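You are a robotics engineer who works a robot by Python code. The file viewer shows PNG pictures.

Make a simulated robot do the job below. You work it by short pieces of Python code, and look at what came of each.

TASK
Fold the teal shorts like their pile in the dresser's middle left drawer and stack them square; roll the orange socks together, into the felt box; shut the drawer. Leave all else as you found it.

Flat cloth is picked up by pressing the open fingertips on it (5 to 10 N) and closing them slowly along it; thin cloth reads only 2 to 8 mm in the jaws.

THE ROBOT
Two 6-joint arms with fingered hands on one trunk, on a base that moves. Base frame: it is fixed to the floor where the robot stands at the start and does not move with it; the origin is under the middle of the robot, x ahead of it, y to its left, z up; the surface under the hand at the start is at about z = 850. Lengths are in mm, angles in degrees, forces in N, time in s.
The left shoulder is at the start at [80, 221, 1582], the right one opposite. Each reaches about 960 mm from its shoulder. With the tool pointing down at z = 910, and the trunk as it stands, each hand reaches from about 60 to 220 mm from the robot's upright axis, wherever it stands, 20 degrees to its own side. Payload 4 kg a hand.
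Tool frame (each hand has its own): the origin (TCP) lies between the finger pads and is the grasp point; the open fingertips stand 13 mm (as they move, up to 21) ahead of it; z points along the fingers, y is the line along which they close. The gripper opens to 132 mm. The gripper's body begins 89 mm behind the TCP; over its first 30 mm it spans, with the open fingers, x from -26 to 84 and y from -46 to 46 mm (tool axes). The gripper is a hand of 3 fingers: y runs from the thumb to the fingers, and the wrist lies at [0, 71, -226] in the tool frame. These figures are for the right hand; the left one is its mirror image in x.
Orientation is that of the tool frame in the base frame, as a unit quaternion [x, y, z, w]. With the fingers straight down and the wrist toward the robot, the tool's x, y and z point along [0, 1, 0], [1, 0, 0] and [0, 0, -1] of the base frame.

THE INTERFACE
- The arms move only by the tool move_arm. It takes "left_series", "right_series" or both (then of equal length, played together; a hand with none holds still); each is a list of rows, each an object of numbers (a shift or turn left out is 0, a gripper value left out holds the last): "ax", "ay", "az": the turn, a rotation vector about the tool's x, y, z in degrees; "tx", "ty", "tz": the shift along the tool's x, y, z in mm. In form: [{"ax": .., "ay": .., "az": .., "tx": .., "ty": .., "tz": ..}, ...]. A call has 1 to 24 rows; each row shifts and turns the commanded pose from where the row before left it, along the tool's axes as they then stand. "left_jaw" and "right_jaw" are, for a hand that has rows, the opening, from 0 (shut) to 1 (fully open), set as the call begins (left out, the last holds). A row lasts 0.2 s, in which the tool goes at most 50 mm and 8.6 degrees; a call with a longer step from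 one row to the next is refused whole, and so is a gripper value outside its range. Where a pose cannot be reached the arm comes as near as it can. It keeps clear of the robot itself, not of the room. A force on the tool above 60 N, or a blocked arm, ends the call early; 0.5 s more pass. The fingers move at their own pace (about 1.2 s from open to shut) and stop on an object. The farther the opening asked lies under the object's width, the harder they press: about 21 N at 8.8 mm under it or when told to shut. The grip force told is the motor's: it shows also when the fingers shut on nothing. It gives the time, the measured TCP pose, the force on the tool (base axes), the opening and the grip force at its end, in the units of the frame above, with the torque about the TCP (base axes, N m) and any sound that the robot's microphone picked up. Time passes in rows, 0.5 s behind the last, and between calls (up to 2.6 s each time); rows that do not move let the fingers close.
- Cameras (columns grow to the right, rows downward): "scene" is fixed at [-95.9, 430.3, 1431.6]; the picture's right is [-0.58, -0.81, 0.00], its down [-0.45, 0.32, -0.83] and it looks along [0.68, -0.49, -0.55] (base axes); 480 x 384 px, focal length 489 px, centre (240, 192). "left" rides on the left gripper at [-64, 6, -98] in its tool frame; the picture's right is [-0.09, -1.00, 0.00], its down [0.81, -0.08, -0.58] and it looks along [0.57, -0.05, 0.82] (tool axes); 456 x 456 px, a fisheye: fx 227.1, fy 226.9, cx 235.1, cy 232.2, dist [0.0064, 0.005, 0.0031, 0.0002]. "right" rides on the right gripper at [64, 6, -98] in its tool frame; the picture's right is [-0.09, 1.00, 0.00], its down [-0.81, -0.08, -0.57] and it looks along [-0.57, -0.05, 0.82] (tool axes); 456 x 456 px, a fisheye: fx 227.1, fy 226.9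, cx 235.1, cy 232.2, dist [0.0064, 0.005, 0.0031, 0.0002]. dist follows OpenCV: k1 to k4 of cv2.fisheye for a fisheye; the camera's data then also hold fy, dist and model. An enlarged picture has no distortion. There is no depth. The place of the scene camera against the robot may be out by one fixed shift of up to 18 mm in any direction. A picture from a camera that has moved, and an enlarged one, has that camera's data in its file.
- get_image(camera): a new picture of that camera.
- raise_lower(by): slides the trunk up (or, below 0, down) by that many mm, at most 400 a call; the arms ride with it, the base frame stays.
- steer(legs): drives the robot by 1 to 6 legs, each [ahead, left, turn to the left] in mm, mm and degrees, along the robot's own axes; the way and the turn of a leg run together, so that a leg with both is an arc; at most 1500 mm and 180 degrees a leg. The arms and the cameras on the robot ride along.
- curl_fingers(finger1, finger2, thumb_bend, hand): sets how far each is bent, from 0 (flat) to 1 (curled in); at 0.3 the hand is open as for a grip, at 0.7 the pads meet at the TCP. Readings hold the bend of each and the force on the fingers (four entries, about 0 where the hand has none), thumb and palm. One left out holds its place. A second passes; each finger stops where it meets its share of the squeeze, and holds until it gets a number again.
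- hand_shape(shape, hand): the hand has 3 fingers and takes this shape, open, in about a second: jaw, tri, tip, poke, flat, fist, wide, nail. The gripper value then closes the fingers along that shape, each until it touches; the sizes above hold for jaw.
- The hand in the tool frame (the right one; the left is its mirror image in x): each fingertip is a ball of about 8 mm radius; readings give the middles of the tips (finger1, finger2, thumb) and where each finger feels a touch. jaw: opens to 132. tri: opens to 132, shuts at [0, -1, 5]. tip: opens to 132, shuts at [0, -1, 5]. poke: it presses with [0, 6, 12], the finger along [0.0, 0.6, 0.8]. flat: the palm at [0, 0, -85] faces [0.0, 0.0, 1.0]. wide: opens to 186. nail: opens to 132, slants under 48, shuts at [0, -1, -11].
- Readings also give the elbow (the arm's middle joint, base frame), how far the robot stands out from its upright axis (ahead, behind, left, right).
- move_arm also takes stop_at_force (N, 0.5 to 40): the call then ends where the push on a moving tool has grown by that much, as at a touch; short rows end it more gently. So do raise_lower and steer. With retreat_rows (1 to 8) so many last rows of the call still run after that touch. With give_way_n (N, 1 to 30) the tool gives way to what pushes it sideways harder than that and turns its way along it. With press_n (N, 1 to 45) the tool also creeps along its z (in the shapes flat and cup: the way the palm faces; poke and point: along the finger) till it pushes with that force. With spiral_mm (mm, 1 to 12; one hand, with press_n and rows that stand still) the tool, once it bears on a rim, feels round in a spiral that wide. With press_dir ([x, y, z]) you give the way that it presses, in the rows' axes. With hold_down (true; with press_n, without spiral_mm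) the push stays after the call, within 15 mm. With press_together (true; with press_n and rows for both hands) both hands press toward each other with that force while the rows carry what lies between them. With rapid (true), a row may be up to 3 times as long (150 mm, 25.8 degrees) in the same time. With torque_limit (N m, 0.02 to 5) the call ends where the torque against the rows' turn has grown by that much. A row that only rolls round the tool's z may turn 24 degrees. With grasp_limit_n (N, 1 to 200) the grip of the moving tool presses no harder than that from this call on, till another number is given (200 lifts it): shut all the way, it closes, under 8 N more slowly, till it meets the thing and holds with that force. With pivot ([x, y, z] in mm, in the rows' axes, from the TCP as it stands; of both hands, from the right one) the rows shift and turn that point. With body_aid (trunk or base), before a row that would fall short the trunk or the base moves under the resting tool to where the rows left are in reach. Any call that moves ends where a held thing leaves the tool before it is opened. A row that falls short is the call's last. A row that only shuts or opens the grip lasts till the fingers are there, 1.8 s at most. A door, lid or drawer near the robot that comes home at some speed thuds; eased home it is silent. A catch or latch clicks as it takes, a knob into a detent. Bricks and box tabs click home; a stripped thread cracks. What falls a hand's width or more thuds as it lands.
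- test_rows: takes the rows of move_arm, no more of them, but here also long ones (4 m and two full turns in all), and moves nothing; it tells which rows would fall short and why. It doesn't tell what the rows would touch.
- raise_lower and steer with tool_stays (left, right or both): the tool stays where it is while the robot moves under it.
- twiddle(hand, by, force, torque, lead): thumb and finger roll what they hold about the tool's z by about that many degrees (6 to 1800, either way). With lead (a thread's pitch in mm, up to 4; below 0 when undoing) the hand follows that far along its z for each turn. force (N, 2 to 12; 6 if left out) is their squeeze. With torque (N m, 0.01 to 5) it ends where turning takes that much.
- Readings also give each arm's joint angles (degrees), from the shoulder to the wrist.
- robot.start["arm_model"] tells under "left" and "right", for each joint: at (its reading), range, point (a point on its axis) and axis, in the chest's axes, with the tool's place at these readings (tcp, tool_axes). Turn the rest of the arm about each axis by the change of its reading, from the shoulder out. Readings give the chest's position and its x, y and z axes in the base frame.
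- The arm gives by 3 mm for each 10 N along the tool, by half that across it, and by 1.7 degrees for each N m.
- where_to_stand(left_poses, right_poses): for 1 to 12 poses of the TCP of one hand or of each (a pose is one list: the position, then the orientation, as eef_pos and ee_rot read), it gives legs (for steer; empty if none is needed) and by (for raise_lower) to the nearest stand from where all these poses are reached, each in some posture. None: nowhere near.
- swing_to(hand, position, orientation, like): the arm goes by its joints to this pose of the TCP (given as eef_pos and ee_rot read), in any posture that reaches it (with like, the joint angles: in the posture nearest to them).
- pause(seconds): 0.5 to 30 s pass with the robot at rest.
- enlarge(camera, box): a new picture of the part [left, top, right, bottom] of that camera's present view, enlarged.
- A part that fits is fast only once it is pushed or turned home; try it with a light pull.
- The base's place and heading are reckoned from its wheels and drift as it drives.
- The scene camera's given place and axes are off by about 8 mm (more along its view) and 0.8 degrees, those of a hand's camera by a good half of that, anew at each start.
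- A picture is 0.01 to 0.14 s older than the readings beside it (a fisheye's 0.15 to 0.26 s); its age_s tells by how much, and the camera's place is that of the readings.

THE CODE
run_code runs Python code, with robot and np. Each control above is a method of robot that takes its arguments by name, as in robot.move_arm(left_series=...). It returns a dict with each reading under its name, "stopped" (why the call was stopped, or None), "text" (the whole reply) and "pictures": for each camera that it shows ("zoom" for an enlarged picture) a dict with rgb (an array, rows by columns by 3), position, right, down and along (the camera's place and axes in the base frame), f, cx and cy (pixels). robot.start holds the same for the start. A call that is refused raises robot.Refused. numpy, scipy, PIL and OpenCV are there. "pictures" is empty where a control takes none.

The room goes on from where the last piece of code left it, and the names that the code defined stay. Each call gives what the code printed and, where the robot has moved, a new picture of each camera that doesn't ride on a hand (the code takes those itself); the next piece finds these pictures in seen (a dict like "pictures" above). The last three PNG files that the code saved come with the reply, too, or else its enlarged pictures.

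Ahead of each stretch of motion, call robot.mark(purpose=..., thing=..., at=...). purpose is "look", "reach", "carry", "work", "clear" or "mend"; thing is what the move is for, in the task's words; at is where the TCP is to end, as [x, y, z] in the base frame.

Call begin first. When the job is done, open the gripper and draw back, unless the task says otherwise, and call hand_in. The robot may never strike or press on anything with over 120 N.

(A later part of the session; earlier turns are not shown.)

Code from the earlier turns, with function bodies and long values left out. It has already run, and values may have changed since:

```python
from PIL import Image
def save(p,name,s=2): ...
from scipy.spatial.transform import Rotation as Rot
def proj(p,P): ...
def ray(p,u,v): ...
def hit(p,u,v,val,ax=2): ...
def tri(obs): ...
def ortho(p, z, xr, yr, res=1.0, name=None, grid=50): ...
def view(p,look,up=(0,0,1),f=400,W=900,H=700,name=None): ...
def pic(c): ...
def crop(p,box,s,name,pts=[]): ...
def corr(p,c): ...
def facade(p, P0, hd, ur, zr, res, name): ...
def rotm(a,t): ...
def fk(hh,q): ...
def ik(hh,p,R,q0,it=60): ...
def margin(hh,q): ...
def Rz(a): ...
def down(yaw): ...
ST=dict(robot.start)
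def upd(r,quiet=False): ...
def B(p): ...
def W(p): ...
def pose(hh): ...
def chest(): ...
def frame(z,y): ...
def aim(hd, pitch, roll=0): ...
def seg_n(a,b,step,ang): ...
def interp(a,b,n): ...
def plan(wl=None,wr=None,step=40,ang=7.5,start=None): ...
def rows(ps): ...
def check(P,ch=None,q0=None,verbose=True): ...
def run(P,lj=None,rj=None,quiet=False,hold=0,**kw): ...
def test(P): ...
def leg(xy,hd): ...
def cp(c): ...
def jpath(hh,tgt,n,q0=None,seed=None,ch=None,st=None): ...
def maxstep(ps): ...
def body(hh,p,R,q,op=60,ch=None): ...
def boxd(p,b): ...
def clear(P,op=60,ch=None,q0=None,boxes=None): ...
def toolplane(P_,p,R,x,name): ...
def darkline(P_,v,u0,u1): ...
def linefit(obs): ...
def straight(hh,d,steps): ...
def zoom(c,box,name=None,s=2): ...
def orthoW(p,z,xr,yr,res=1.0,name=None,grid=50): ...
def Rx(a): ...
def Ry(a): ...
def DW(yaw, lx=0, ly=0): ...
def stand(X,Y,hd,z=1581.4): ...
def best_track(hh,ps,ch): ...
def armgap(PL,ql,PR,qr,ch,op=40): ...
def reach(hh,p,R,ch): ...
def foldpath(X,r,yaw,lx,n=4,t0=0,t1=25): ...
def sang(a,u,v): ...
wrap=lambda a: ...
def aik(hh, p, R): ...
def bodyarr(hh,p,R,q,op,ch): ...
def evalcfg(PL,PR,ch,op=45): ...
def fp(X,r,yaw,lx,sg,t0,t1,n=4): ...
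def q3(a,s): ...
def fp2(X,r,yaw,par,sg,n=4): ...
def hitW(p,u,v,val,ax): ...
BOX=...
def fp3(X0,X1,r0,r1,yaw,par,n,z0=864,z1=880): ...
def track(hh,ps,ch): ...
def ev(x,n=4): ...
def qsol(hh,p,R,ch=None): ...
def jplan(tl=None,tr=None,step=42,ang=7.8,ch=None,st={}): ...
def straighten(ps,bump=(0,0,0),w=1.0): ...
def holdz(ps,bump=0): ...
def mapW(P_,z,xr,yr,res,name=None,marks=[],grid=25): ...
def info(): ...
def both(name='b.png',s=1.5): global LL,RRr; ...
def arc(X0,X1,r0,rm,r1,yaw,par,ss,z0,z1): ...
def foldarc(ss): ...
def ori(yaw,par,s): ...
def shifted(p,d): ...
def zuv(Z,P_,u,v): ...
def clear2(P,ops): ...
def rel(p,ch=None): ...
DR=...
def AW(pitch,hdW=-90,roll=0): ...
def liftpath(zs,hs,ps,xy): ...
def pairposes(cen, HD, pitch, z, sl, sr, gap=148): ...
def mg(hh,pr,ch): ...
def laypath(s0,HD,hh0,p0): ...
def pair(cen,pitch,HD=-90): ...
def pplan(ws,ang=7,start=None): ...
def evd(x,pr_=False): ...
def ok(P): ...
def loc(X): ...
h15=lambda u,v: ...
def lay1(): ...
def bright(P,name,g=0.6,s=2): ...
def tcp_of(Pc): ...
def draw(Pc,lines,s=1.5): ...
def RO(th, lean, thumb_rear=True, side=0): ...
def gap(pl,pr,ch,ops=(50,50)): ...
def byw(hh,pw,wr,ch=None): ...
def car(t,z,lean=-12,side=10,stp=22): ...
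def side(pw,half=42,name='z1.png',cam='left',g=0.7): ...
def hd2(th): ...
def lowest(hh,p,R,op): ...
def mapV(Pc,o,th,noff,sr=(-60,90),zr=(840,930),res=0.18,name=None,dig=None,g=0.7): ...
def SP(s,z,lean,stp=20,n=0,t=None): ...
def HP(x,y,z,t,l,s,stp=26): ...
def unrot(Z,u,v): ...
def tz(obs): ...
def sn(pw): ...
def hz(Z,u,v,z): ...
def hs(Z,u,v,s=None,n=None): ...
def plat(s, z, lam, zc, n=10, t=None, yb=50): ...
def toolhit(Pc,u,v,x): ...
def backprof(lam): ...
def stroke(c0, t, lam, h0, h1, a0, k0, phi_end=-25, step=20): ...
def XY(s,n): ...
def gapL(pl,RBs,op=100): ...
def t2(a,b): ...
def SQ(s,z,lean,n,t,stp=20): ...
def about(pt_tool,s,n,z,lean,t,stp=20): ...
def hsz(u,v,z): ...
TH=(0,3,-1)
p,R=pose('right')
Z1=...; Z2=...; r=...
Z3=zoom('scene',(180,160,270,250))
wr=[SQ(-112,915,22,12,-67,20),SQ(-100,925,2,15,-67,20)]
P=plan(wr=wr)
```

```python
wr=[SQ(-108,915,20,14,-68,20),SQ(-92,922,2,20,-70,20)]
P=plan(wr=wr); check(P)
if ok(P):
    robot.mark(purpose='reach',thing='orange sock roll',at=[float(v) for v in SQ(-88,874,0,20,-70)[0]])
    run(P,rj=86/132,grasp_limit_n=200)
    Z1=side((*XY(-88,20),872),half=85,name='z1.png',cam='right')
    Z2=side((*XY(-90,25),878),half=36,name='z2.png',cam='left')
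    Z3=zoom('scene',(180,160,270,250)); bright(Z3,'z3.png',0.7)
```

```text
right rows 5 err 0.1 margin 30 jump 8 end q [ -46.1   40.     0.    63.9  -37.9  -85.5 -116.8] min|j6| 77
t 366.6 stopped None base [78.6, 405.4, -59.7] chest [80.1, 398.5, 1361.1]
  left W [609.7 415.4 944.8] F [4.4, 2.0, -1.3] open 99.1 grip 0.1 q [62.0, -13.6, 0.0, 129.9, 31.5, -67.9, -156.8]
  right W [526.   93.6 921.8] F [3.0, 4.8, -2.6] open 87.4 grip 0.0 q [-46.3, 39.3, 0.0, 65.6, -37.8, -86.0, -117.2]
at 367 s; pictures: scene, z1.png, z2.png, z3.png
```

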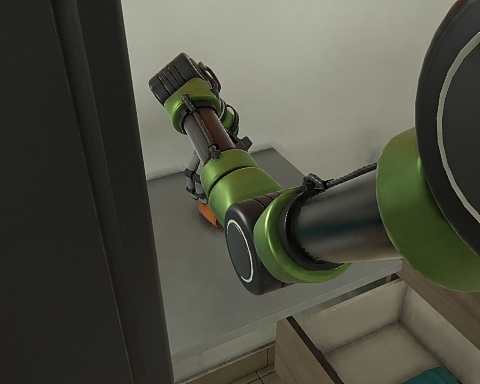

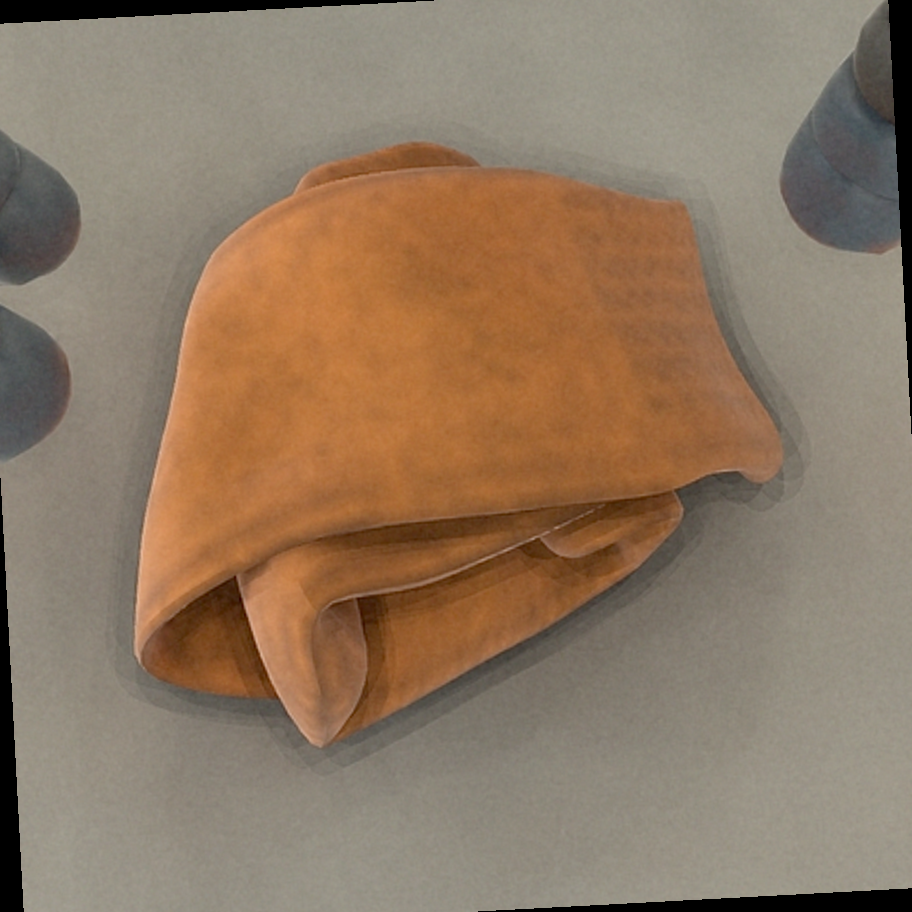

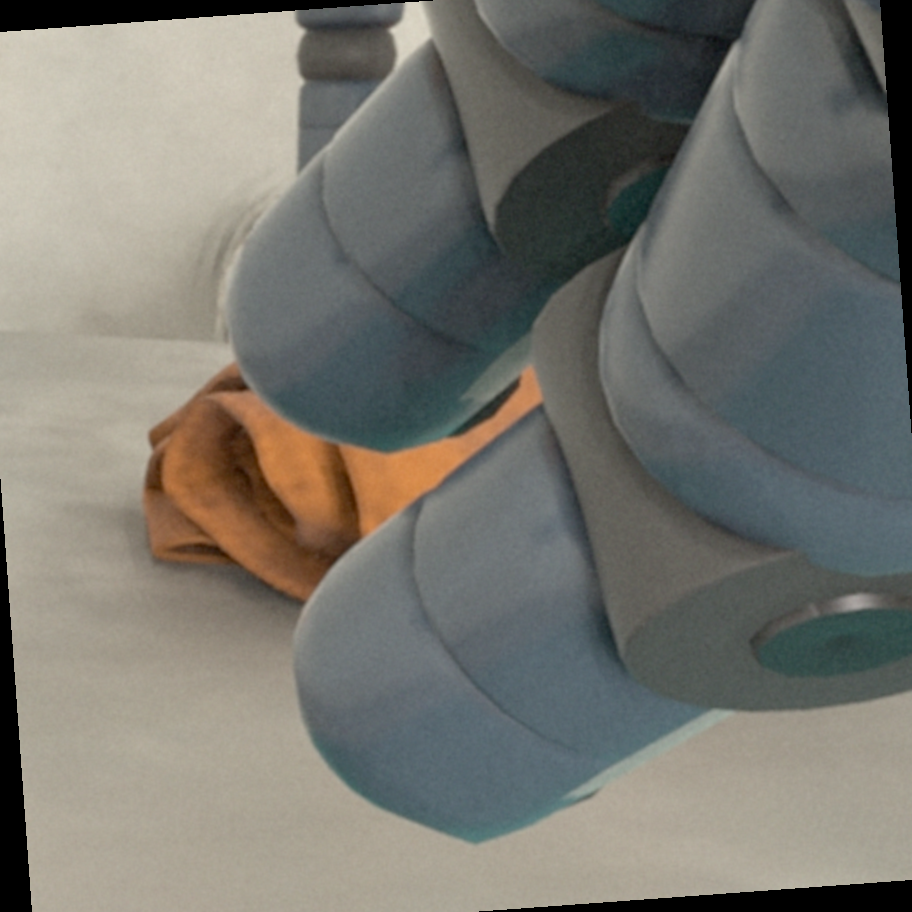

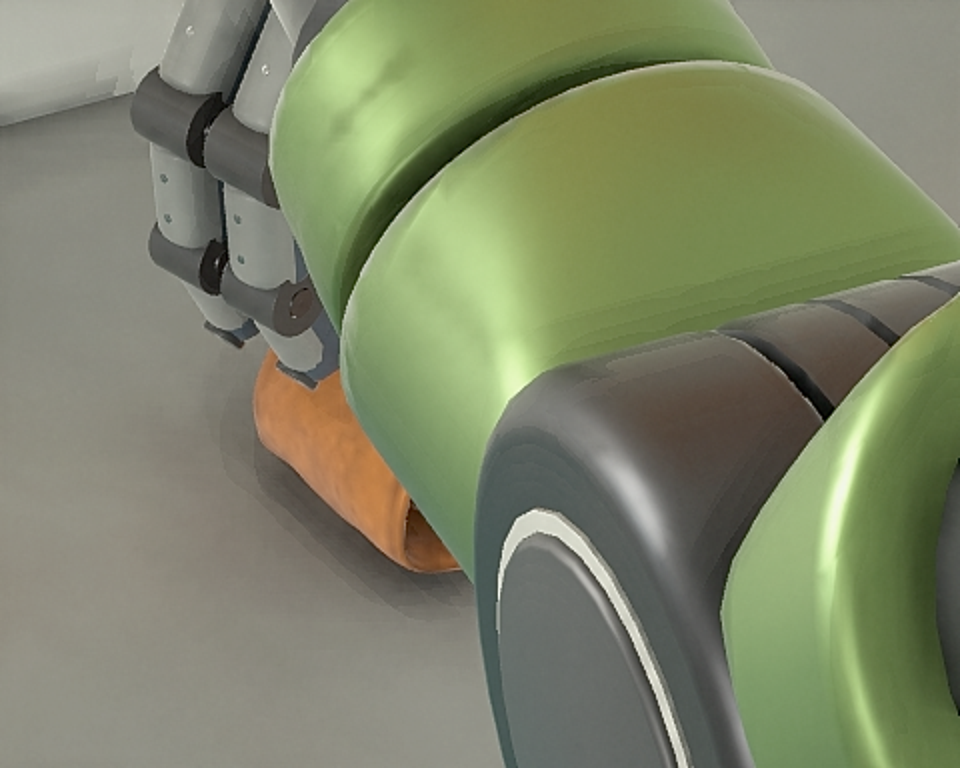

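```python
print('front',[[hz(Z1,*uv,z) for uv in ((137,640),(178,370),(212,258))] for z in (868,878)])
print('rear',[[hz(Z1,*uv,z) for uv in ((685,203),(722,340),(782,450))] for z in (860,870)],t2((685,203),(150,437)))
print('near end',hz(Z1,322,745,860),hz(Z1,682,512,858),'far',hz(Z1,415,143,875),hz(Z1,470,168,888))
print(DR,BOX)
```

```text
front [[array([-133.,  -12.,  868.]), array([-131.,   30.,  868.]), array([-127.,   51.,  868.])], [array([-131.,  -14.,  878.]), array([-129.,   25.,  878.]), array([-125.,   45.,  878.])]]
rear [[array([-38.,  64., 860.]), array([-38.,  35., 860.]), array([-32.,  14., 860.])], [array([-42.,  58., 870.]), array([-41.,  30., 870.]), array([-36.,  11., 870.])]] (array([-42.,  57., 867.]), array([1.8, 1.8]))
near end [-108.  -25.  860.] [-50.   6. 858.] far [-90.  70. 875.] [-82.  54. 888.]
{'wall': ((702, -2000, 0), (900, 2000, 2500)), 'table': ((240, -135, 822), (705, 615, 850)), 'upper': ((-1100, -900, 527), (530, -372, 802)), 'top': ((-1100, -900, 778), (545, -360, 802)), 'pull': ((17, -376, 722), (217, -353, 765)), 'front': ((-285, -53, 280), (515, -31, 526)), 'side': ((-275, -440, 290), (-250, -57, 505))} {'wall': ((702, -2000, 0), (900, 2000, 2500)), 'picture': ((675, -490, 1295), (900, 430, 2000)), 'table': ((245, -128, 822), (705, 615, 850))}
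at 367 s; pictures: none, as the robot has not moved
```

```python
wr=[SQ(-86,898,3,26,-70,24),SQ(-85,874,3,27,-70,13)]
P=plan(wr=wr); check(P)
if ok(P):
    robot.mark(purpose='reach',thing='orange sock roll',at=[float(v) for v in wr[-1][0]])
    run(P,rj=106/132,quiet=True)
    Z3=side((*XY(-85,27),870),half=125,name='z3.png',cam='right')
    print(W(pose('right')[0]),ST['right_force'])
```

```text
right rows 4 err 0.3 margin 32 jump 3 end q [ -46.1   40.8    0.    54.3  -39.6  -78.1 -111.1] min|j6| 78
[534.2  89.  873.6] [2.8, 4.6, -2.0]
at 368 s; pictures: scene, z3.png
```

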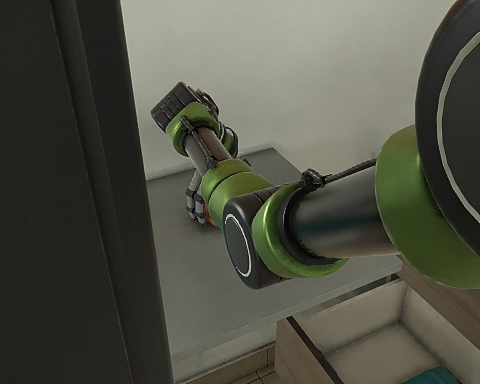

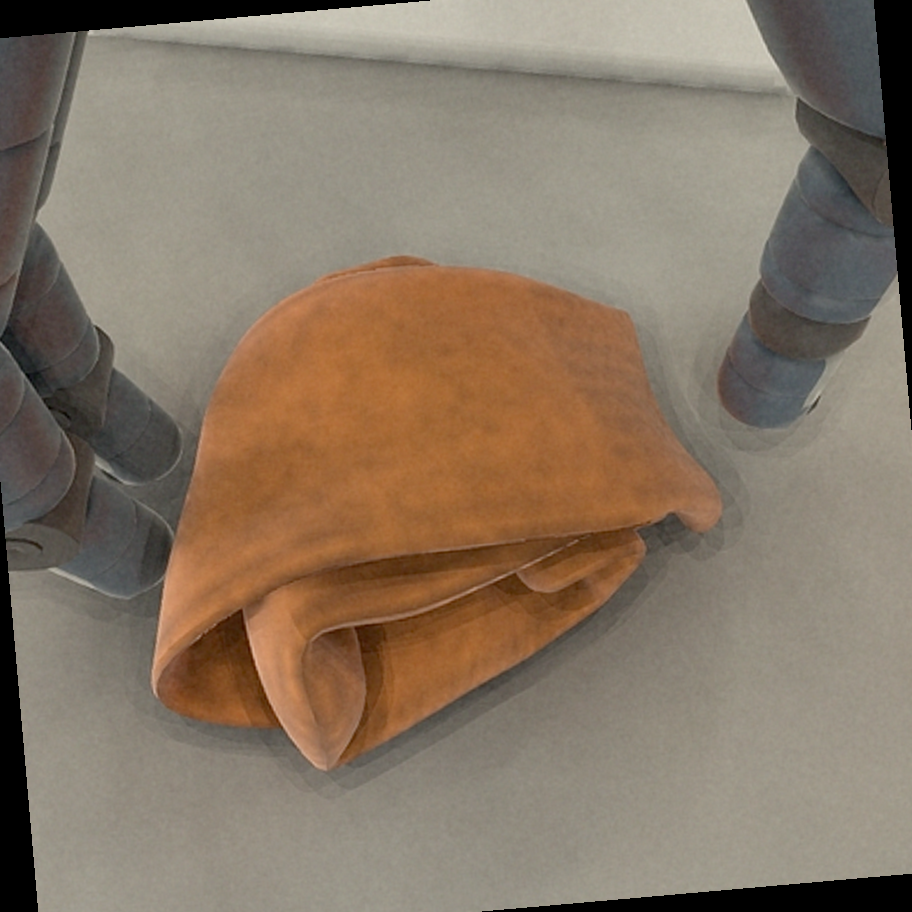

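```python
p,R=pose('right')
P={'right':[(p,R)]*10}
robot.mark(purpose='reach',thing='orange sock roll',at=[float(v) for v in p])
run(P,rj=26/132,grasp_limit_n=12)
print(ST['right_fingertips'],ST['right_finger forces'])
Z1=side((*XY(-85,27),878),half=115,name='z1.png',cam='right')
Z2=side((*XY(-85,30),882),half=36,name='z2.png',cam='left')
```

```text
t 370.7 stopped None base [78.6, 405.4, -59.7] chest [80.1, 398.5, 1361.1]
  left W [609.8 415.4 944.8] F [4.1, 2.2, -1.1] open 99.1 grip 0.0 q [62.0, -13.6, 0.0, 129.9, 31.5, -67.9, -156.8]
  right W [533.5  88.9 873.8] F [2.8, 5.0, -2.2] open 20.2 grip 0.7 q [-46.3, 40.1, 0.0, 55.9, -39.7, -79.0, -111.3]
[[11.9, 16.9, 4.9], [-11.8, 15.6, 5.1], [-0.4, -18.7, 3.9]] [0.0, 0.1, 0.0, 0.0, 0.0, 0.1]
at 371 s; pictures: scene, z1.png, z2.png
```

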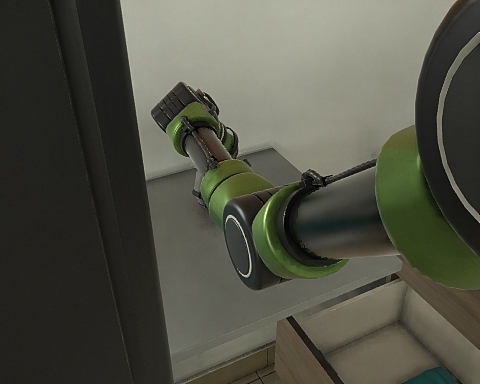

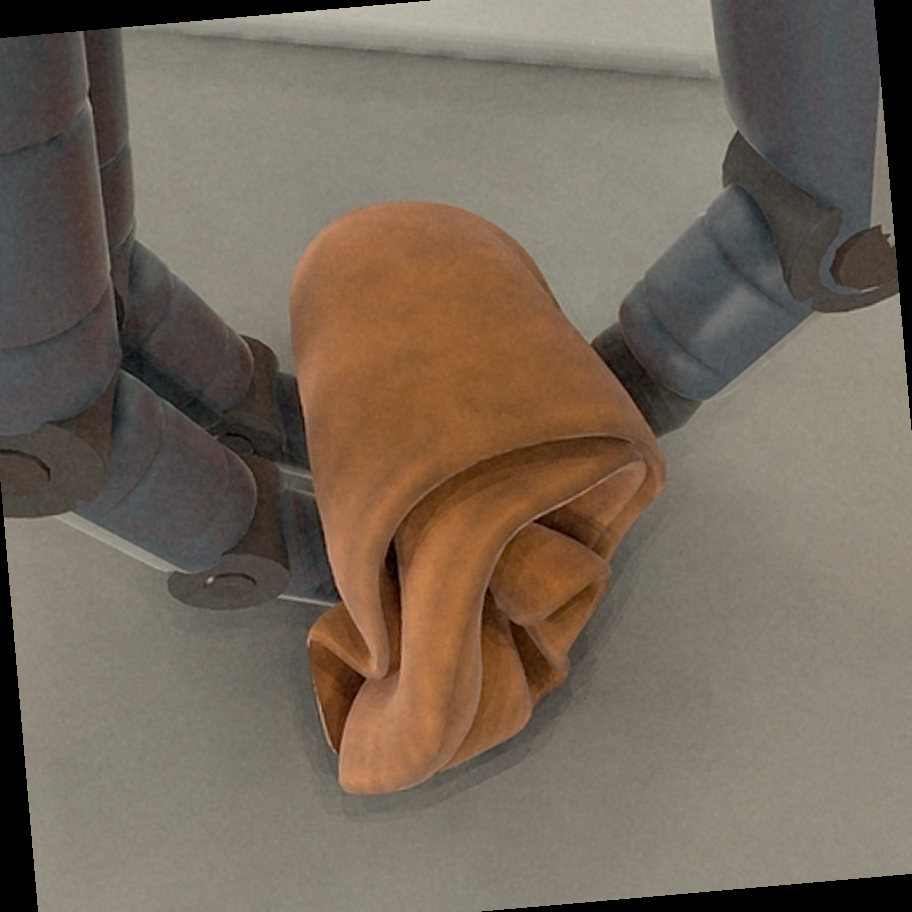

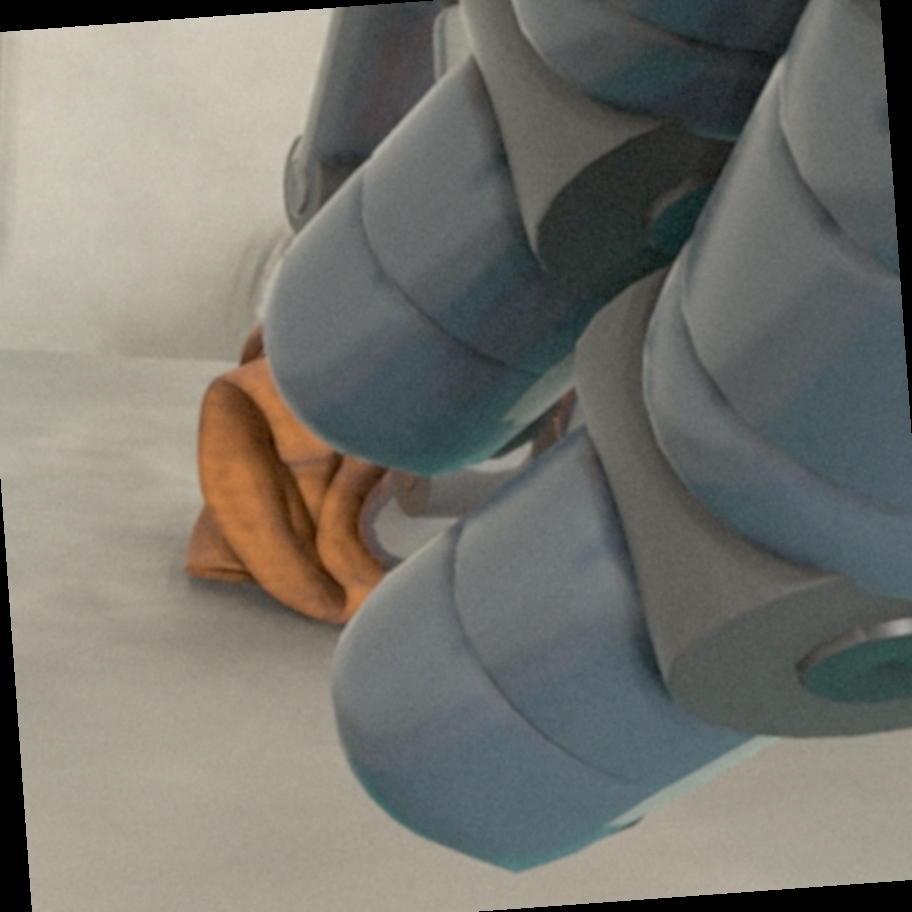

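```python
for stx in ((-130,362,-81.8),(-110,372,-81.8),(-120,362,-75),(-140,380,-85)):
    chL=stand(*stx,z=961); print(stx)
    for nm,pr in (('box',(B((-85,-208,327)),RO(180,0,False))),('box s',(B((-85,-208,327)),RO(180,0,False,8))),('hov',(B((-85,-195,600)),RO(180,0,False)))):
        m,q=mg('right',pr,chL); print('  ',nm,int(m),np.round(q).astype(int))
    for nm,pr in (('pre',(B((116,25,450)),AW(25,-90))),('mid',(B((116,-200,450)),AW(18,-90))),('end',(B((116,-362,450)),AW(12,-90)))):
        m,q=mg('left',pr,chL); A,ra=bodyarr('left',*pr,q,0,chL); print('  ',nm,int(m),np.round(q).astype(int),'xmax',int(max(W(a_)[0]+r_ for a_,r_ in zip(A,ra))))
```

```text
(-130, 362, -81.8)
   box 14 [ -27   33    0   43  -32 -100  -54]
   box s 15 [ -29   27    0   53  -36 -100  -50]
   hov -22 [ -28   34    0   88  -50 -137  -87]
   pre 16 [  0 -43   0 130   4 -63  -9] xmax 178
   mid 41 [ -5  -9   0 106   2 -65  -3] xmax 177
   end 63 [ -6  14   0  75   2 -51  -3] xmax 178
(-110, 372, -81.8)
   box 15 [ -25   32    0   44  -33 -100  -56]
   box s 16 [-27  26   0  54 -37 -99 -52]
   hov -20 [ -25   34    0   89  -50 -136  -89]
   pre 17 [-10 -41   0 130  -1 -64   2] xmax 199
   mid 42 [ -9  -8   0 104   0 -65   1] xmax 194
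   end 64 [ -9  16   0  73   0 -51   0] xmax 193
(-120, 362, -75)
   box 10 [ -20   25    0   56  -33 -105  -57]
   box s 12 [ -22   20    0   64  -36 -103  -53]
   hov -23 [ -20   30    0   96  -53 -139  -92]
   pre 18 [-14 -38   0 129   1 -66  -1] xmax 184
   mid 45 [-15  -5   0 102   0 -65   0] xmax 188
   end 65 [-15  19   0  68   0 -49   0] xmax 189
(-140, 380, -85)
   box 7 [-30  50   0  12 -32 -88 -46]
   box s 20 [-32  36   0  38 -35 -95 -47]
   hov -19 [ -31   39    0   79  -47 -134  -83]
   pre 17 [  9 -41   0 130   7 -65 -16] xmax 178
   mid 42 [  0  -8   0 105   3 -65  -6] xmax 177
   end 63 [ -1  15   0  74   3 -51  -5] xmax 178
at 371 s; pictures: none, as the robot has not moved
```

```python
p,R=pose('right')
wr=[(p+np.array([0,0,20.]),R,10),(p+np.array([0,0,52.])+B((-6,-4,0)),R,17)]
P=plan(wr=wr); check(P)
if ok(P):
    robot.mark(purpose='carry',thing='orange sock roll to the felt box',at=[float(v) for v in B((-85,-208,327))])
    run(P)
    print(ST['right_fingertips'],ST['right_finger forces'])
    p,R=pose('right')
    Z1=side(W(p),half=115,name='z1.png',cam='right')
    Z2=side(W(p)-np.array([0,0,10]),half=36,name='z2.png',cam='left')
```

```text
right rows 4 err 0.2 margin 30 jump 3 end q [ -45.7   40.4    0.    63.7  -38.8  -85.1 -117.1] min|j6| 78
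t 372.1 stopped None base [78.6, 405.4, -59.7] chest [80.1, 398.5, 1361.1]
  left W [609.8 415.4 944.7] F [4.0, 2.1, -1.3] open 99.1 grip 0.1 q [62.0, -13.6, 0.0, 129.9, 31.5, -67.9, -156.8]
  right W [528.2  84.9 925.2] F [2.9, 4.6, -2.6] open 18.6 grip 0.4 q [-45.9, 39.8, 0.0, 65.1, -38.8, -85.6, -117.3]
[[11.9, 16.9, 4.9], [-12.3, 17.0, 6.4], [0.3, -20.6, 4.2]] [0.0, 0.0, 0.1, 0.1, 0.1, 0.0]
at 373 s; pictures: scene, z1.png, z2.png
```

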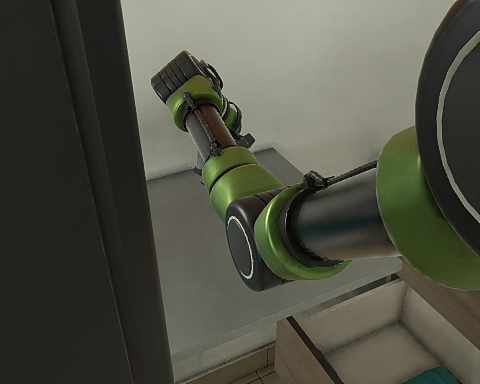

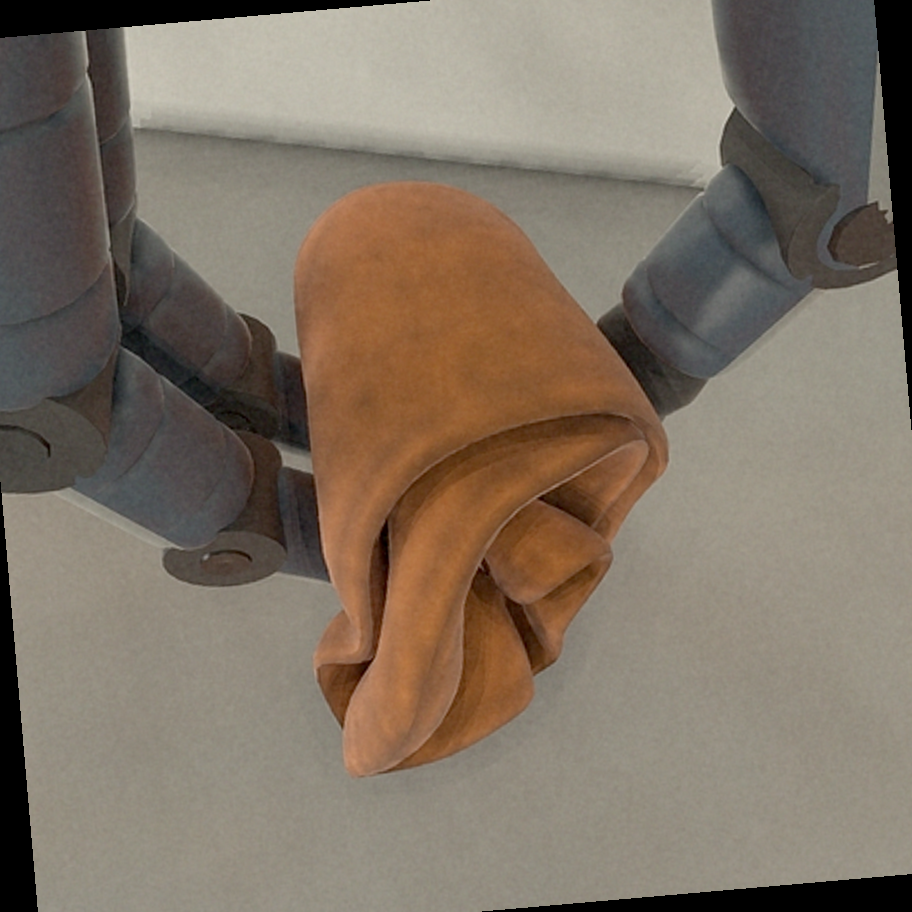

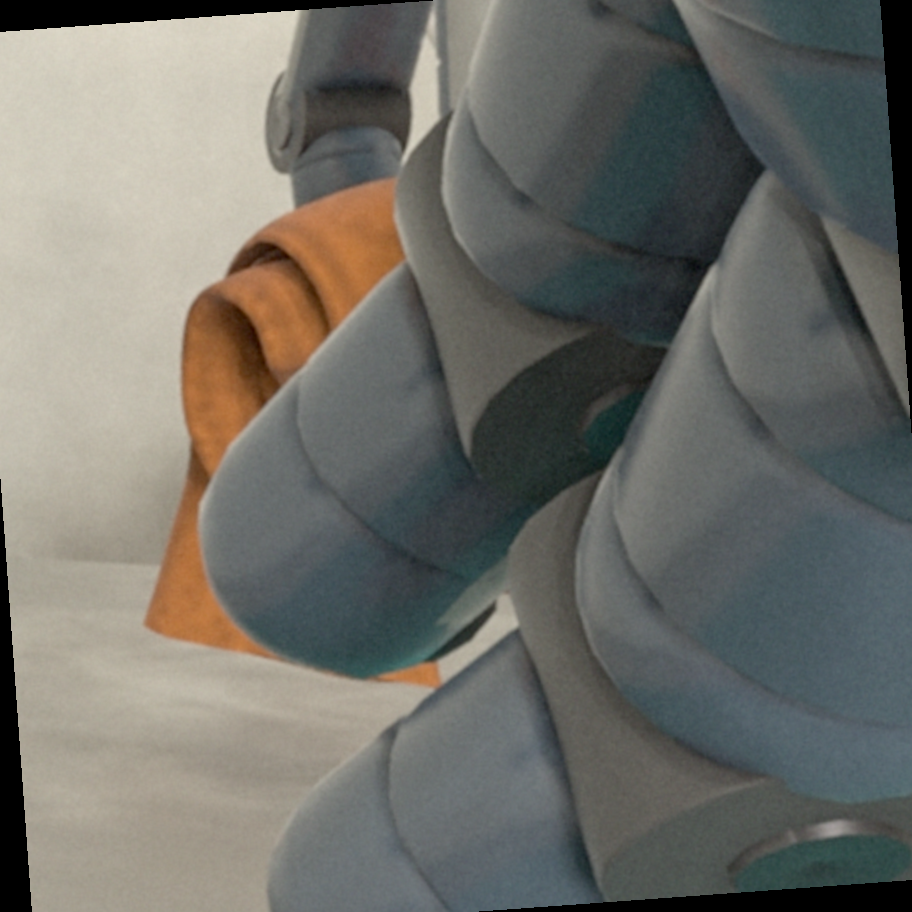

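```python
print('cuff',[hs(Z2,147,627,s=s) for s in (-80,-65,-50)],[hs(Z2,440,686,s=s) for s in (-80,-65,-50)])
STD=(-125,364,-82)
chL=stand(*STD,z=961.2); ch=chest()
def rel(pr,cA,cB):  # same pose relative to the chest, moved from chest cA to chest cB
    return (cB[0]+cB[1]@(cA[1].T@(pr[0]-cA[0])),cB[1]@cA[1].T@pr[1])
for sd in (20,28,35):
    pr=(B((-85,-180,560)),RO(180,0,False,sd)); m,q=mg('right',pr,chL); print(sd,int(m),q.round())
RT=(B((-85,-175,560)),RO(180,0,False,30))
for roll in (0,-45,-80,45):
  for z,pt in ((600,35),(560,30)):
    pr=(B((116,15,z)),AW(pt,-92,roll)); m,q=mg('left',pr,chL); A,ra=bodyarr('left',*pr,q,0,chL); print(roll,z,int(m),q.round(),'xmax',int(max(W(a_)[0]+r_ for a_,r_ in zip(A,ra))))
print(ST['left_joint angles'],ST['right_joint angles'])
```

```text
cuff [array([-80.,  62., 882.]), array([-65.,  58., 878.]), array([-50.,  54., 875.])] [array([-80.,  10., 872.]), array([-65.,   4., 868.]), array([-50.,  -2., 865.])]
20 -10 [ -34.   21.    0.  101.  -53. -125.  -72.]
28 -6 [ -36.   17.    0.  104.  -56. -121.  -66.]
35 -2 [ -38.   14.    0.  106.  -59. -117.  -61.]
0 600 -7 [  -2.  -27.    0.  154.    2. -112.   -7.] xmax 183
0 560 -1 [ -1. -36.   0. 149.   3. -93.  -9.] xmax 183
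-45 600 -4 [  17.  -29.    0.  152.   37. -110.   22.] xmax 233
-45 560 1 [ 19. -35.   0. 145.  38. -97.  10.] xmax 234
-80 600 -1 [  27.  -33.    0.  148.   59. -100.   42.] xmax 254
-80 560 6 [ 30. -38.   0. 141.  61. -93.  27.] xmax 254
45 600 -6 [ -21.  -32.    0.  153.  -32. -101.  -33.] xmax 215
45 560 0 [-22. -39.   0. 147. -32. -86. -22.] xmax 228
[62.0, -13.6, 0.0, 129.9, 31.5, -67.9, -156.8] [-45.9, 39.8, 0.0, 65.1, -38.8, -85.6, -117.3]
at 373 s; pictures: none, as the robot has not moved
```

```python
for X,Y,z,t,ln,sd in ((-60,-190,545,-115,10,0),(-60,-190,545,-115,20,0),(-60,-200,545,-125,15,15),(-70,-200,545,-140,15,20),(-70,-205,480,-155,8,15),(-80,-208,420,-170,3,10),(-85,-208,380,180,0,5)):
    m,q=mg('right',(B((X,Y,z)),RO(t,ln,False,sd)),chL); print('R',X,Y,z,t,ln,sd,int(m),q.round())
for X,Y,z,pt,hd in ((116,35,510,25,-90),(116,35,510,40,-90),(116,35,510,55,-90),(130,35,510,45,-95),(116,40,520,60,-90)):
    pr=(B((X,Y,z)),AW(pt,hd)); m,q=mg('left',pr,chL); A,ra=bodyarr('left',*pr,q,0,chL); print('L',X,Y,z,pt,int(m),q.round(),'xmax',int(max(W(a_)[0]+r_ for a_,r_ in zip(A,ra))))
```

```text
R -60 -190 545 -115 10 0 21 [ -35.   18.    0.  101.  -45.  -94. -126.]
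R -60 -190 545 -115 20 0 25 [ -39.   15.    0.  102.  -55.  -89. -122.]
R -60 -200 545 -125 15 15 25 [ -36.   13.    0.  105.  -51.  -90. -107.]
R -70 -200 545 -140 15 20 17 [-37.  14.   0. 103. -57. -98. -94.]
R -70 -205 480 -155 8 15 10 [ -34.   19.    0.   89.  -52. -104.  -81.]
R -80 -208 420 -170 3 10 6 [ -31.   23.    0.   75.  -44. -108.  -68.]
R -85 -208 380 180 0 5 6 [ -28.   27.    0.   63.  -36. -109.  -58.]
L 116 35 510 25 5 [ -1. -45.   0. 141.   3. -72.  -7.] xmax 178
L 116 35 510 40 3 [ -3. -35.   0. 144.   1. -99.  -4.] xmax 178
L 116 35 510 55 -9 [  -5.  -22.    0.  142.   -0. -124.   -4.] xmax 178
L 130 35 510 45 3 [   4.  -30.    0.  143.    2. -109.  -16.] xmax 201
L 116 40 520 60 -18 [  -5.  -19.    0.  142.   -1. -133.   -4.] xmax 178
at 373 s; pictures: none, as the robot has not moved
```

```python
RT=(B((-60,-195,555)),RO(-120,15,False,10)); LT=(B((116,30,510)),AW(28,-90))
rt=rel(RT,chL,ch); lt=rel(LT,chL,ch); print(W(rt[0]),W(lt[0]))
P=jplan(tl=lt,tr=rt); 
for k in P: print(k,[tuple(np.round(W(x[0])).astype(int)) for x in P[k][::2]])
check(P); clear(P,op=50)
```

```text
[359.3 -27.3 953.9] [387.6 257.  909. ]
left [(np.int64(610), np.int64(415), np.int64(945)), (np.int64(579), np.int64(357), np.int64(945)), (np.int64(547), np.int64(310), np.int64(946)), (np.int64(516), np.int64(274), np.int64(946)), (np.int64(487), np.int64(249), np.int64(944)), (np.int64(460), np.int64(234), np.int64(940)), (np.int64(435), np.int64(229), np.int64(932)), (np.int64(414), np.int64(233), np.int64(923)), (np.int64(395), np.int64(247), np.int64(913))]
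right [(np.int64(528), np.int64(85), np.int64(925)), (np.int64(514), np.int64(68), np.int64(925)), (np.int64(498), np.int64(53), np.int64(926)), (np.int64(480), np.int64(38), np.int64(928)), (np.int64(461), np.int64(23), np.int64(931)), (np.int64(441), np.int64(10), np.int64(934)), (np.int64(419), np.int64(-2), np.int64(939)), (np.int64(396), np.int64(-13), np.int64(944)), (np.int64(372), np.int64(-23), np.int64(950))]
  left rows 17 err 0.0 margin 5 jump 9 end q [ -2.1 -42.3   0.  141.8   2.3 -77.8  -5.9] min|j6| 68
  right rows 17 err 0.3 margin 24 jump 3 end q [ -35.7   14.5    0.   106.2  -49.3  -90.7 -115.8] min|j6| 85
  left {'wall': (38, 0, 5), 'picture': (224, 1, 9), 'table': (18, 17, 2)}
  right {'wall': (126, 0, 6), 'picture': (166, 0, 9), 'table': (58, 3, 0)}
  arms (122, 10, 1, 4)
at 373 s; pictures: none, as the robot has not moved
```

```python
if ok(P):
    robot.mark(purpose='carry',thing='orange sock roll to the felt box',at=[float(v) for v in B((-85,-208,327))])
    run(P,lj=0)
    print(ST['right_fingertips'])
    both('b.png')
    print(leg(B([STD[0],STD[1],0]),STD[2]-10))
```

```text
TEST: left hand would fall short: row 7, 8, 9, 10, 11, 12, 13, 14, 15, 16, 17 (row 7: the arm would meet the robot's body; short by 21.0 mm and 7.0 degrees; another posture of the arm reaches the last pose; with body_aid the robot looks for a place from which the rows are in reach)
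left fingertips at the last pose, as now bent (base frame): [[427.0, 152.
at 373 s; pictures: scene
```

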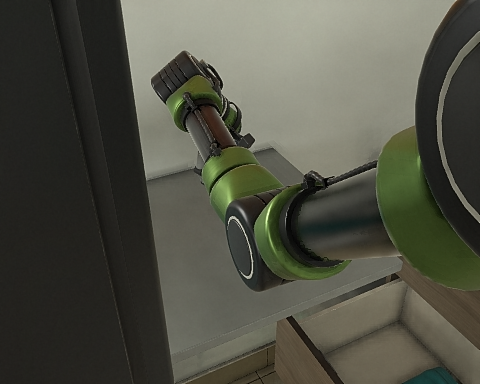

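```python
def qpose(hh,q,ch_=None):
    c_,C_=ch_ or chest(); p_,R_=fk(hh,np.array(q,float))[:2]; return (c_+C_@p_,C_@R_)
def qpath(hh,qs,ns):
    q0=np.array(ST[hh+'_joint angles'],float); Q=[q0]
    for q,n in zip(qs,ns): a_=Q[-1]; Q+=[a_+(np.array(q,float)-a_)*i/n for i in range(1,n+1)]
    F=[qpose(hh,q) for q in Q]; st=pose(hh); dp=st[0]-F[0][0]; dr=Rot.from_matrix(st[1]@F[0][1].T).as_rotvec()
    return [(p+dp*(1-t),Rot.from_rotvec(dr*(1-t)).as_matrix()@R) for (p,R),t in zip(F,np.linspace(0,1,len(F)))]
def tst(hh,ps): return robot.test_rows(**{hh+'_series':rows(ps)[:24]})['text'][:150].replace('\n',' ')
for qe in ([-2,-42,0,142,2,-78,-6],[-2,-35,0,135,2,-78,-6],[-2,-25,0,125,2,-78,-6],[-12,-42,0,140,2,-78,6]):
    ps=qpath('left',[[8,-14,0,128,8,-72,-50],qe],[13,7]); print(qe,W(rel(ps[-1],ch,chL)[0]).round(),tst('left',ps))
```

```text
[-2, -42, 0, 142, 2, -78, -6] [118.  28. 512.] every row is in reach left fingertips at the last pose, as now bent (base frame): [[429.0, 150.0, 960.0], [451.0, 159.0, 960.0], [420.0, 206.0, 857.0]
[-2, -35, 0, 135, 2, -78, -6] [122. -11. 488.] every row is in reach left fingertips at the last pose, as now bent (base frame): [[447.0, 116.0, 935.0], [469.0, 125.0, 935.0], [438.0, 172.0, 832.0]
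[-2, -25, 0, 125, 2, -78, -6] [128. -70. 461.] every row is in reach left fingertips at the last pose, as now bent (base frame): [[475.0, 63.0, 909.0], [498.0, 72.0, 909.0], [466.0, 119.0, 806.0]]
[-12, -42, 0, 140, 2, -78, 6] [ 87.  34. 494.] every row is in reach left fingertips at the last pose, as now bent (base frame): [[403.0, 144.0, 941.0], [425.0, 153.0, 939.0], [384.0, 200.0, 840.0]
at 373 s; pictures: scene
```

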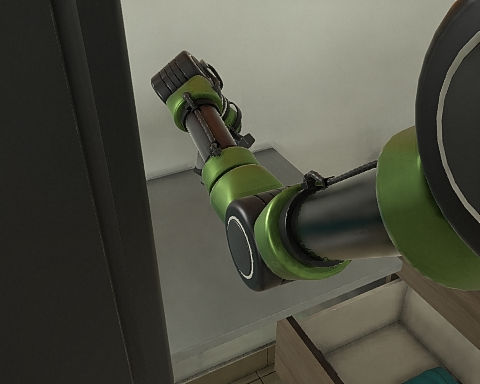

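```python
q0=np.array(ST['left_joint angles'],float); qe=np.array([-2,-42,0,142,2,-78,-6.])
for pw in (2,3,4):
    N=18; Q=[]
    for t in np.linspace(0,1,N+1)[1:]:
        w=np.full(7,t); w[1]=t**pw; w[3]=t**(pw-0.5); w[0]=1-(1-t)**1.25; Q.append(q0+(qe-q0)*w)
    PL=qpath('left',Q,[1]*N); PR=jpath('right',rt,N,seed=qsol('right',*rt))
    P={'left':PL,'right':PR}; print(pw,maxstep(PL),ok(P)); clear(P,op=20)
    print([tuple(np.round(W(x[0])).astype(int).tolist()) for x in PL[::3]])
    if ok(P): break
```

```text
TEST: left hand would fall short: row 11, 12, 13, 14, 15, 16, 17, 18 (row 11: the arm would meet the robot's body; short by 15.0 mm and 5.0 degrees; another posture of the arm reaches the last pose; with body_aid the robot looks for a place from which the rows are in reach)
left fingertips at the last pose, as now bent (base frame): [[429.0, 150.0, 960.0
2 (np.float64(33.55337132676096), np.float64(7.1430121751499716)) False
  left {'wall': (46, 0, 5), 'picture': (205, 3, 9), 'table': (31, 18, 5)}
  right {'wall': (126, 0, 6), 'picture': (166, 0, 9), 'table': (60, 0, 0)}
  arms (92, 10, 3, 9)
[(610, 415, 945), (587, 323, 961), (549, 250, 972), (503, 203, 973), (457, 186, 961), (417, 202, 939), (390, 256, 911)]
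TEST: left hand would fall short: row 11, 12, 13, 14, 15, 16, 17, 18 (row 11: the arm would meet the robot's body; short by 15.0 mm and 5.0 degrees; another posture of the arm reaches the last pose; with body_aid the robot looks for a place from which the rows are in reach)
left fingertips at the last pose, as now bent (base frame): [[429.0, 150.0, 960.0
3 (np.float64(34.42363129992819), np.float64(7.514434366862856)) True
  left {'wall': (46, 0, 5), 'picture': (200, 4, 9), 'table': (31, 18, 5)}
  right {'wall': (126, 0, 6), 'picture': (166, 0, 9), 'table': (60, 0, 0)}
  arms (85, 12, 1, 4)
[(610, 415, 945), (591, 323, 960), (562, 247, 974), (524, 193, 979), (479, 170, 970), (432, 187, 945), (390, 256, 911)]
at 373 s; pictures: scene
```

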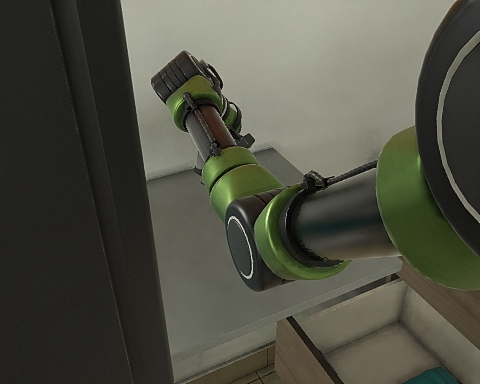

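```python
robot.mark(purpose='carry',thing='orange sock roll to the felt box',at=[float(v) for v in B((-85,-208,327))])
run(P,lj=0)
print(ST['right_fingertips'])
both('b.png')
print(leg(B([STD[0],STD[1],0]),STD[2]-10))
```

```text
t 376.8 stopped None base [78.6, 405.4, -59.7] chest [78.4, 398.9, 1361.1]
  left W [389.9 255.5 911.2] F [0.5, -0.5, -0.4] open 0.0 grip 21.2 q [-2.7, -42.7, 0.0, 142.2, 1.5, -77.3, -5.4]
  right W [358.4 -27.6 954.3] F [2.7, 4.3, -1.9] open 16.1 grip 0.7 q [-35.7, 14.1, 0.0, 107.2, -49.1, -90.9, -116.1]
[[12.1, 16.0, 6.0], [-12.0, 15.0, 5.7], [-0.5, -18.3, 4.7]]
[-9.523152788678198, -142.3346030328161, -32.3]
at 377 s; pictures: scene, b.png
```

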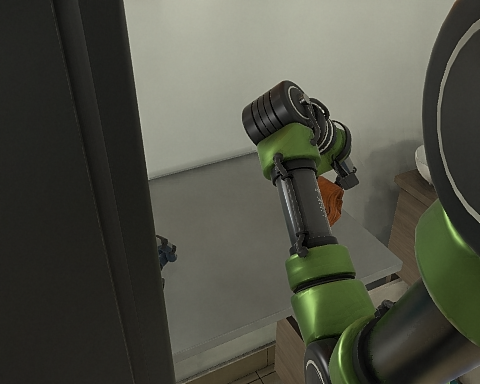

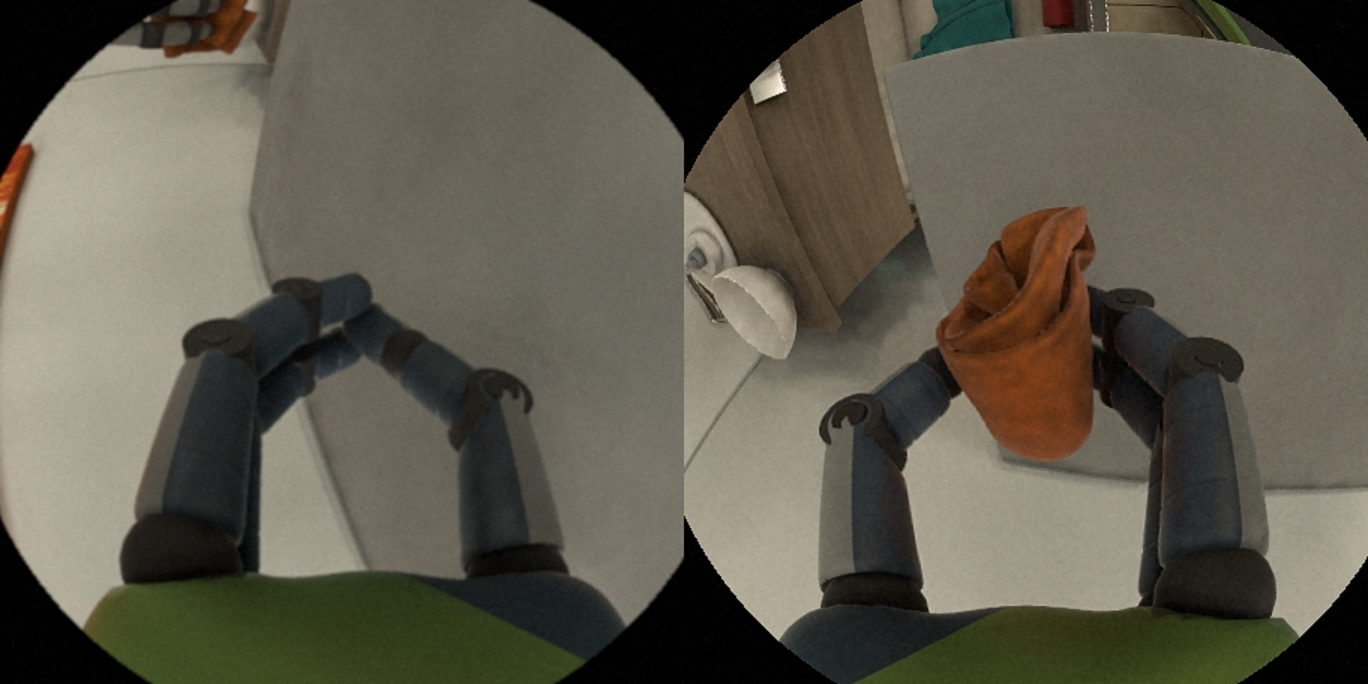

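```python
Z2=side(W(pose('right')[0])-np.array([0,0,12]),half=50,name='z2.png',cam='left')
print(W(np.array(ST['left_elbow'])),ST['stands out'])
robot.mark(purpose='carry',thing='orange sock roll to the felt box',at=[float(v) for v in B((-85,-208,327))])
r=upd(robot.steer(legs=[leg(B([STD[0],STD[1],0]),STD[2]-10)]))
print(W(np.array([*r['robot x, y, heading'][:2],0])),W(np.array(ST['left_elbow'])))
both('b.png')
ch=chest(); A,ra=bodyarr('left',*pose('left'),np.array(ST['left_joint angles']),0,ch); print('left xmax',max(W(a_)[0]+r_ for a_,r_ in zip(A,ra)))
```

```text
[  88.3  668.5 1060. ] [600.0, 290.0, 300.0, 320.0]
t 379.4 stopped None base [-61.5, 375.8, -92.3] chest [-60.9, 373.3, 1361.1]
  left W [118.3  26.  911.3] F [0.0, -0.5, 0.0] open 0.0 grip 21.2 q [-2.5, -42.7, 0.0, 142.3, 1.5, -77.3, -5.7]
  right W [ -59.5 -196.9  954.2] F [4.5, 2.3, -2.1] open 16.1 grip 0.5 q [-35.8, 14.2, 0.0, 107.1, -49.1, -91.0, -116.1]
[-125.8  359.4    0. ] [  83.3  535.6 1060. ]
left xmax 178.79179284547746
at 379 s; pictures: scene, z2.png, b.png
```

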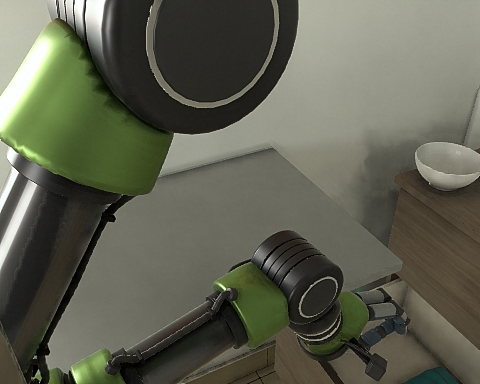

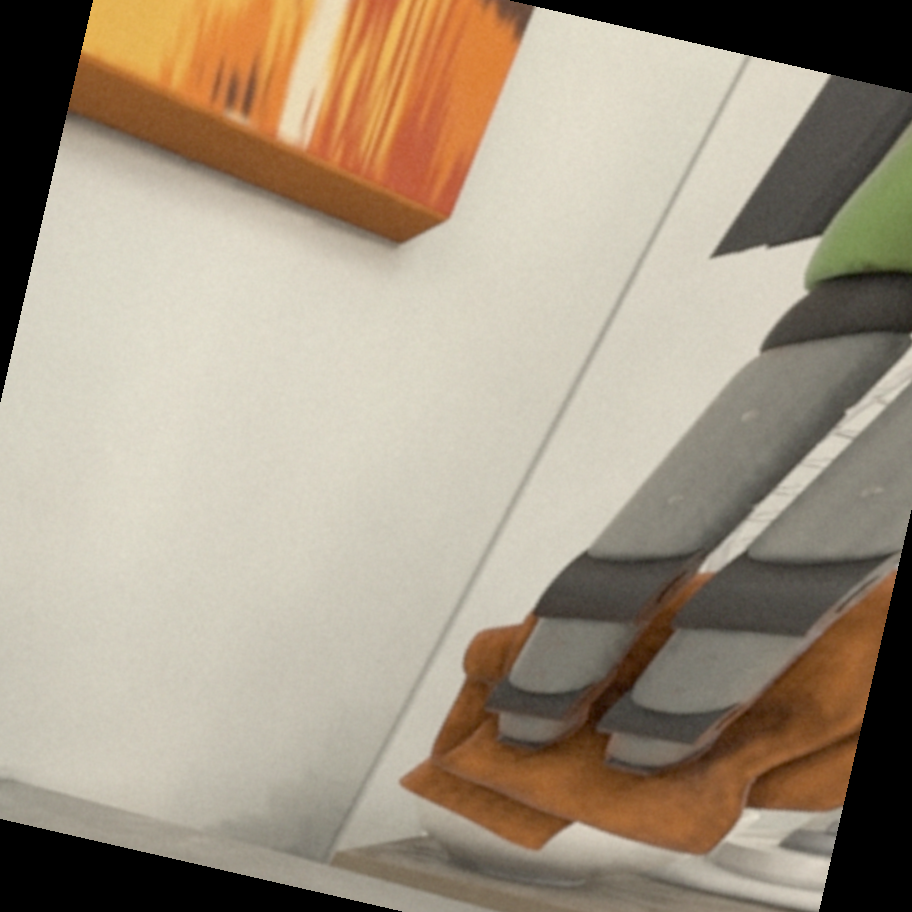

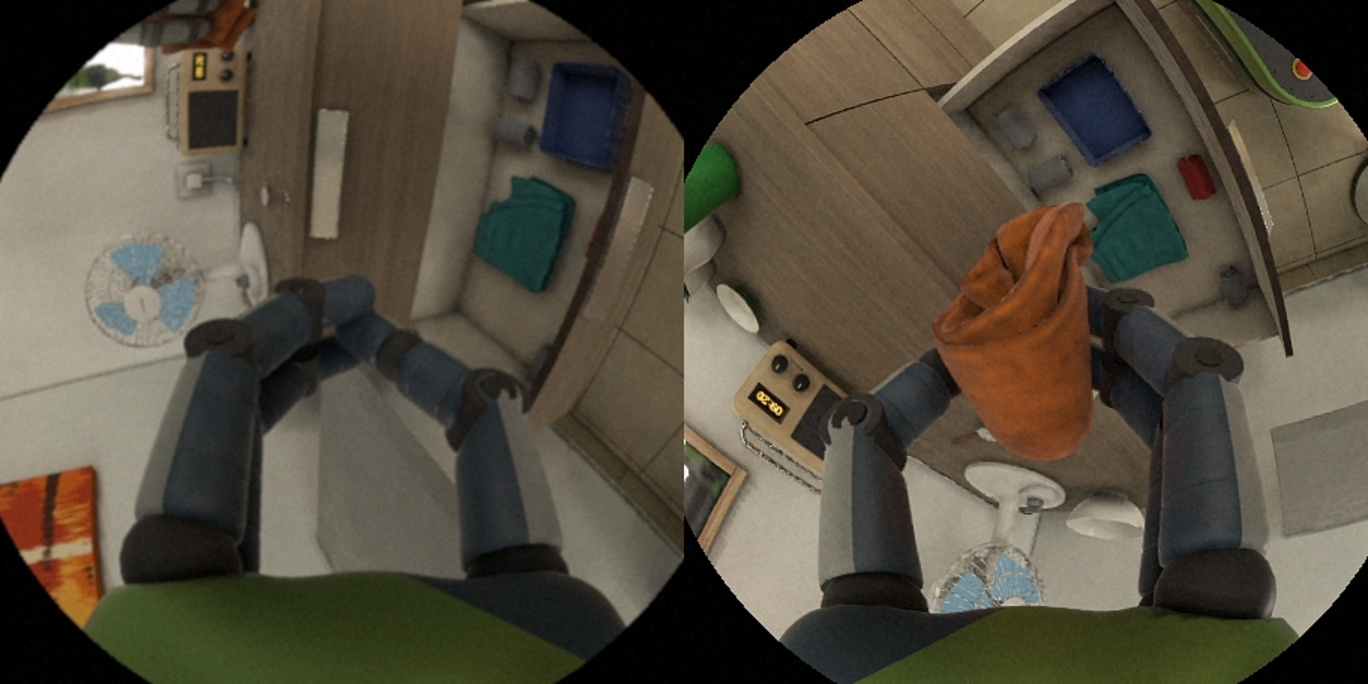

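```python
ZL=zoom('left',(320,10,456,146+0)); ZR=zoom('right',(190,0,400,210))
def up(Z,name,g=0.6):
    a_=(255*(Z['rgb']/255.)**g).astype(np.uint8); Image.fromarray(a_).resize((912,912),Image.BICUBIC).save(name)
up(ZL,'z1.png'); up(ZR,'z2.png'); print(ZL['rgb'].shape,ZR['rgb'].shape)
mapW(RRr,526,(-330,560),(-420,80),0.7,'m.png',grid=50);
```

```text
(456, 456, 3) (456, 456, 3)
at 379 s; pictures: z1.png, z2.png, m.png
```

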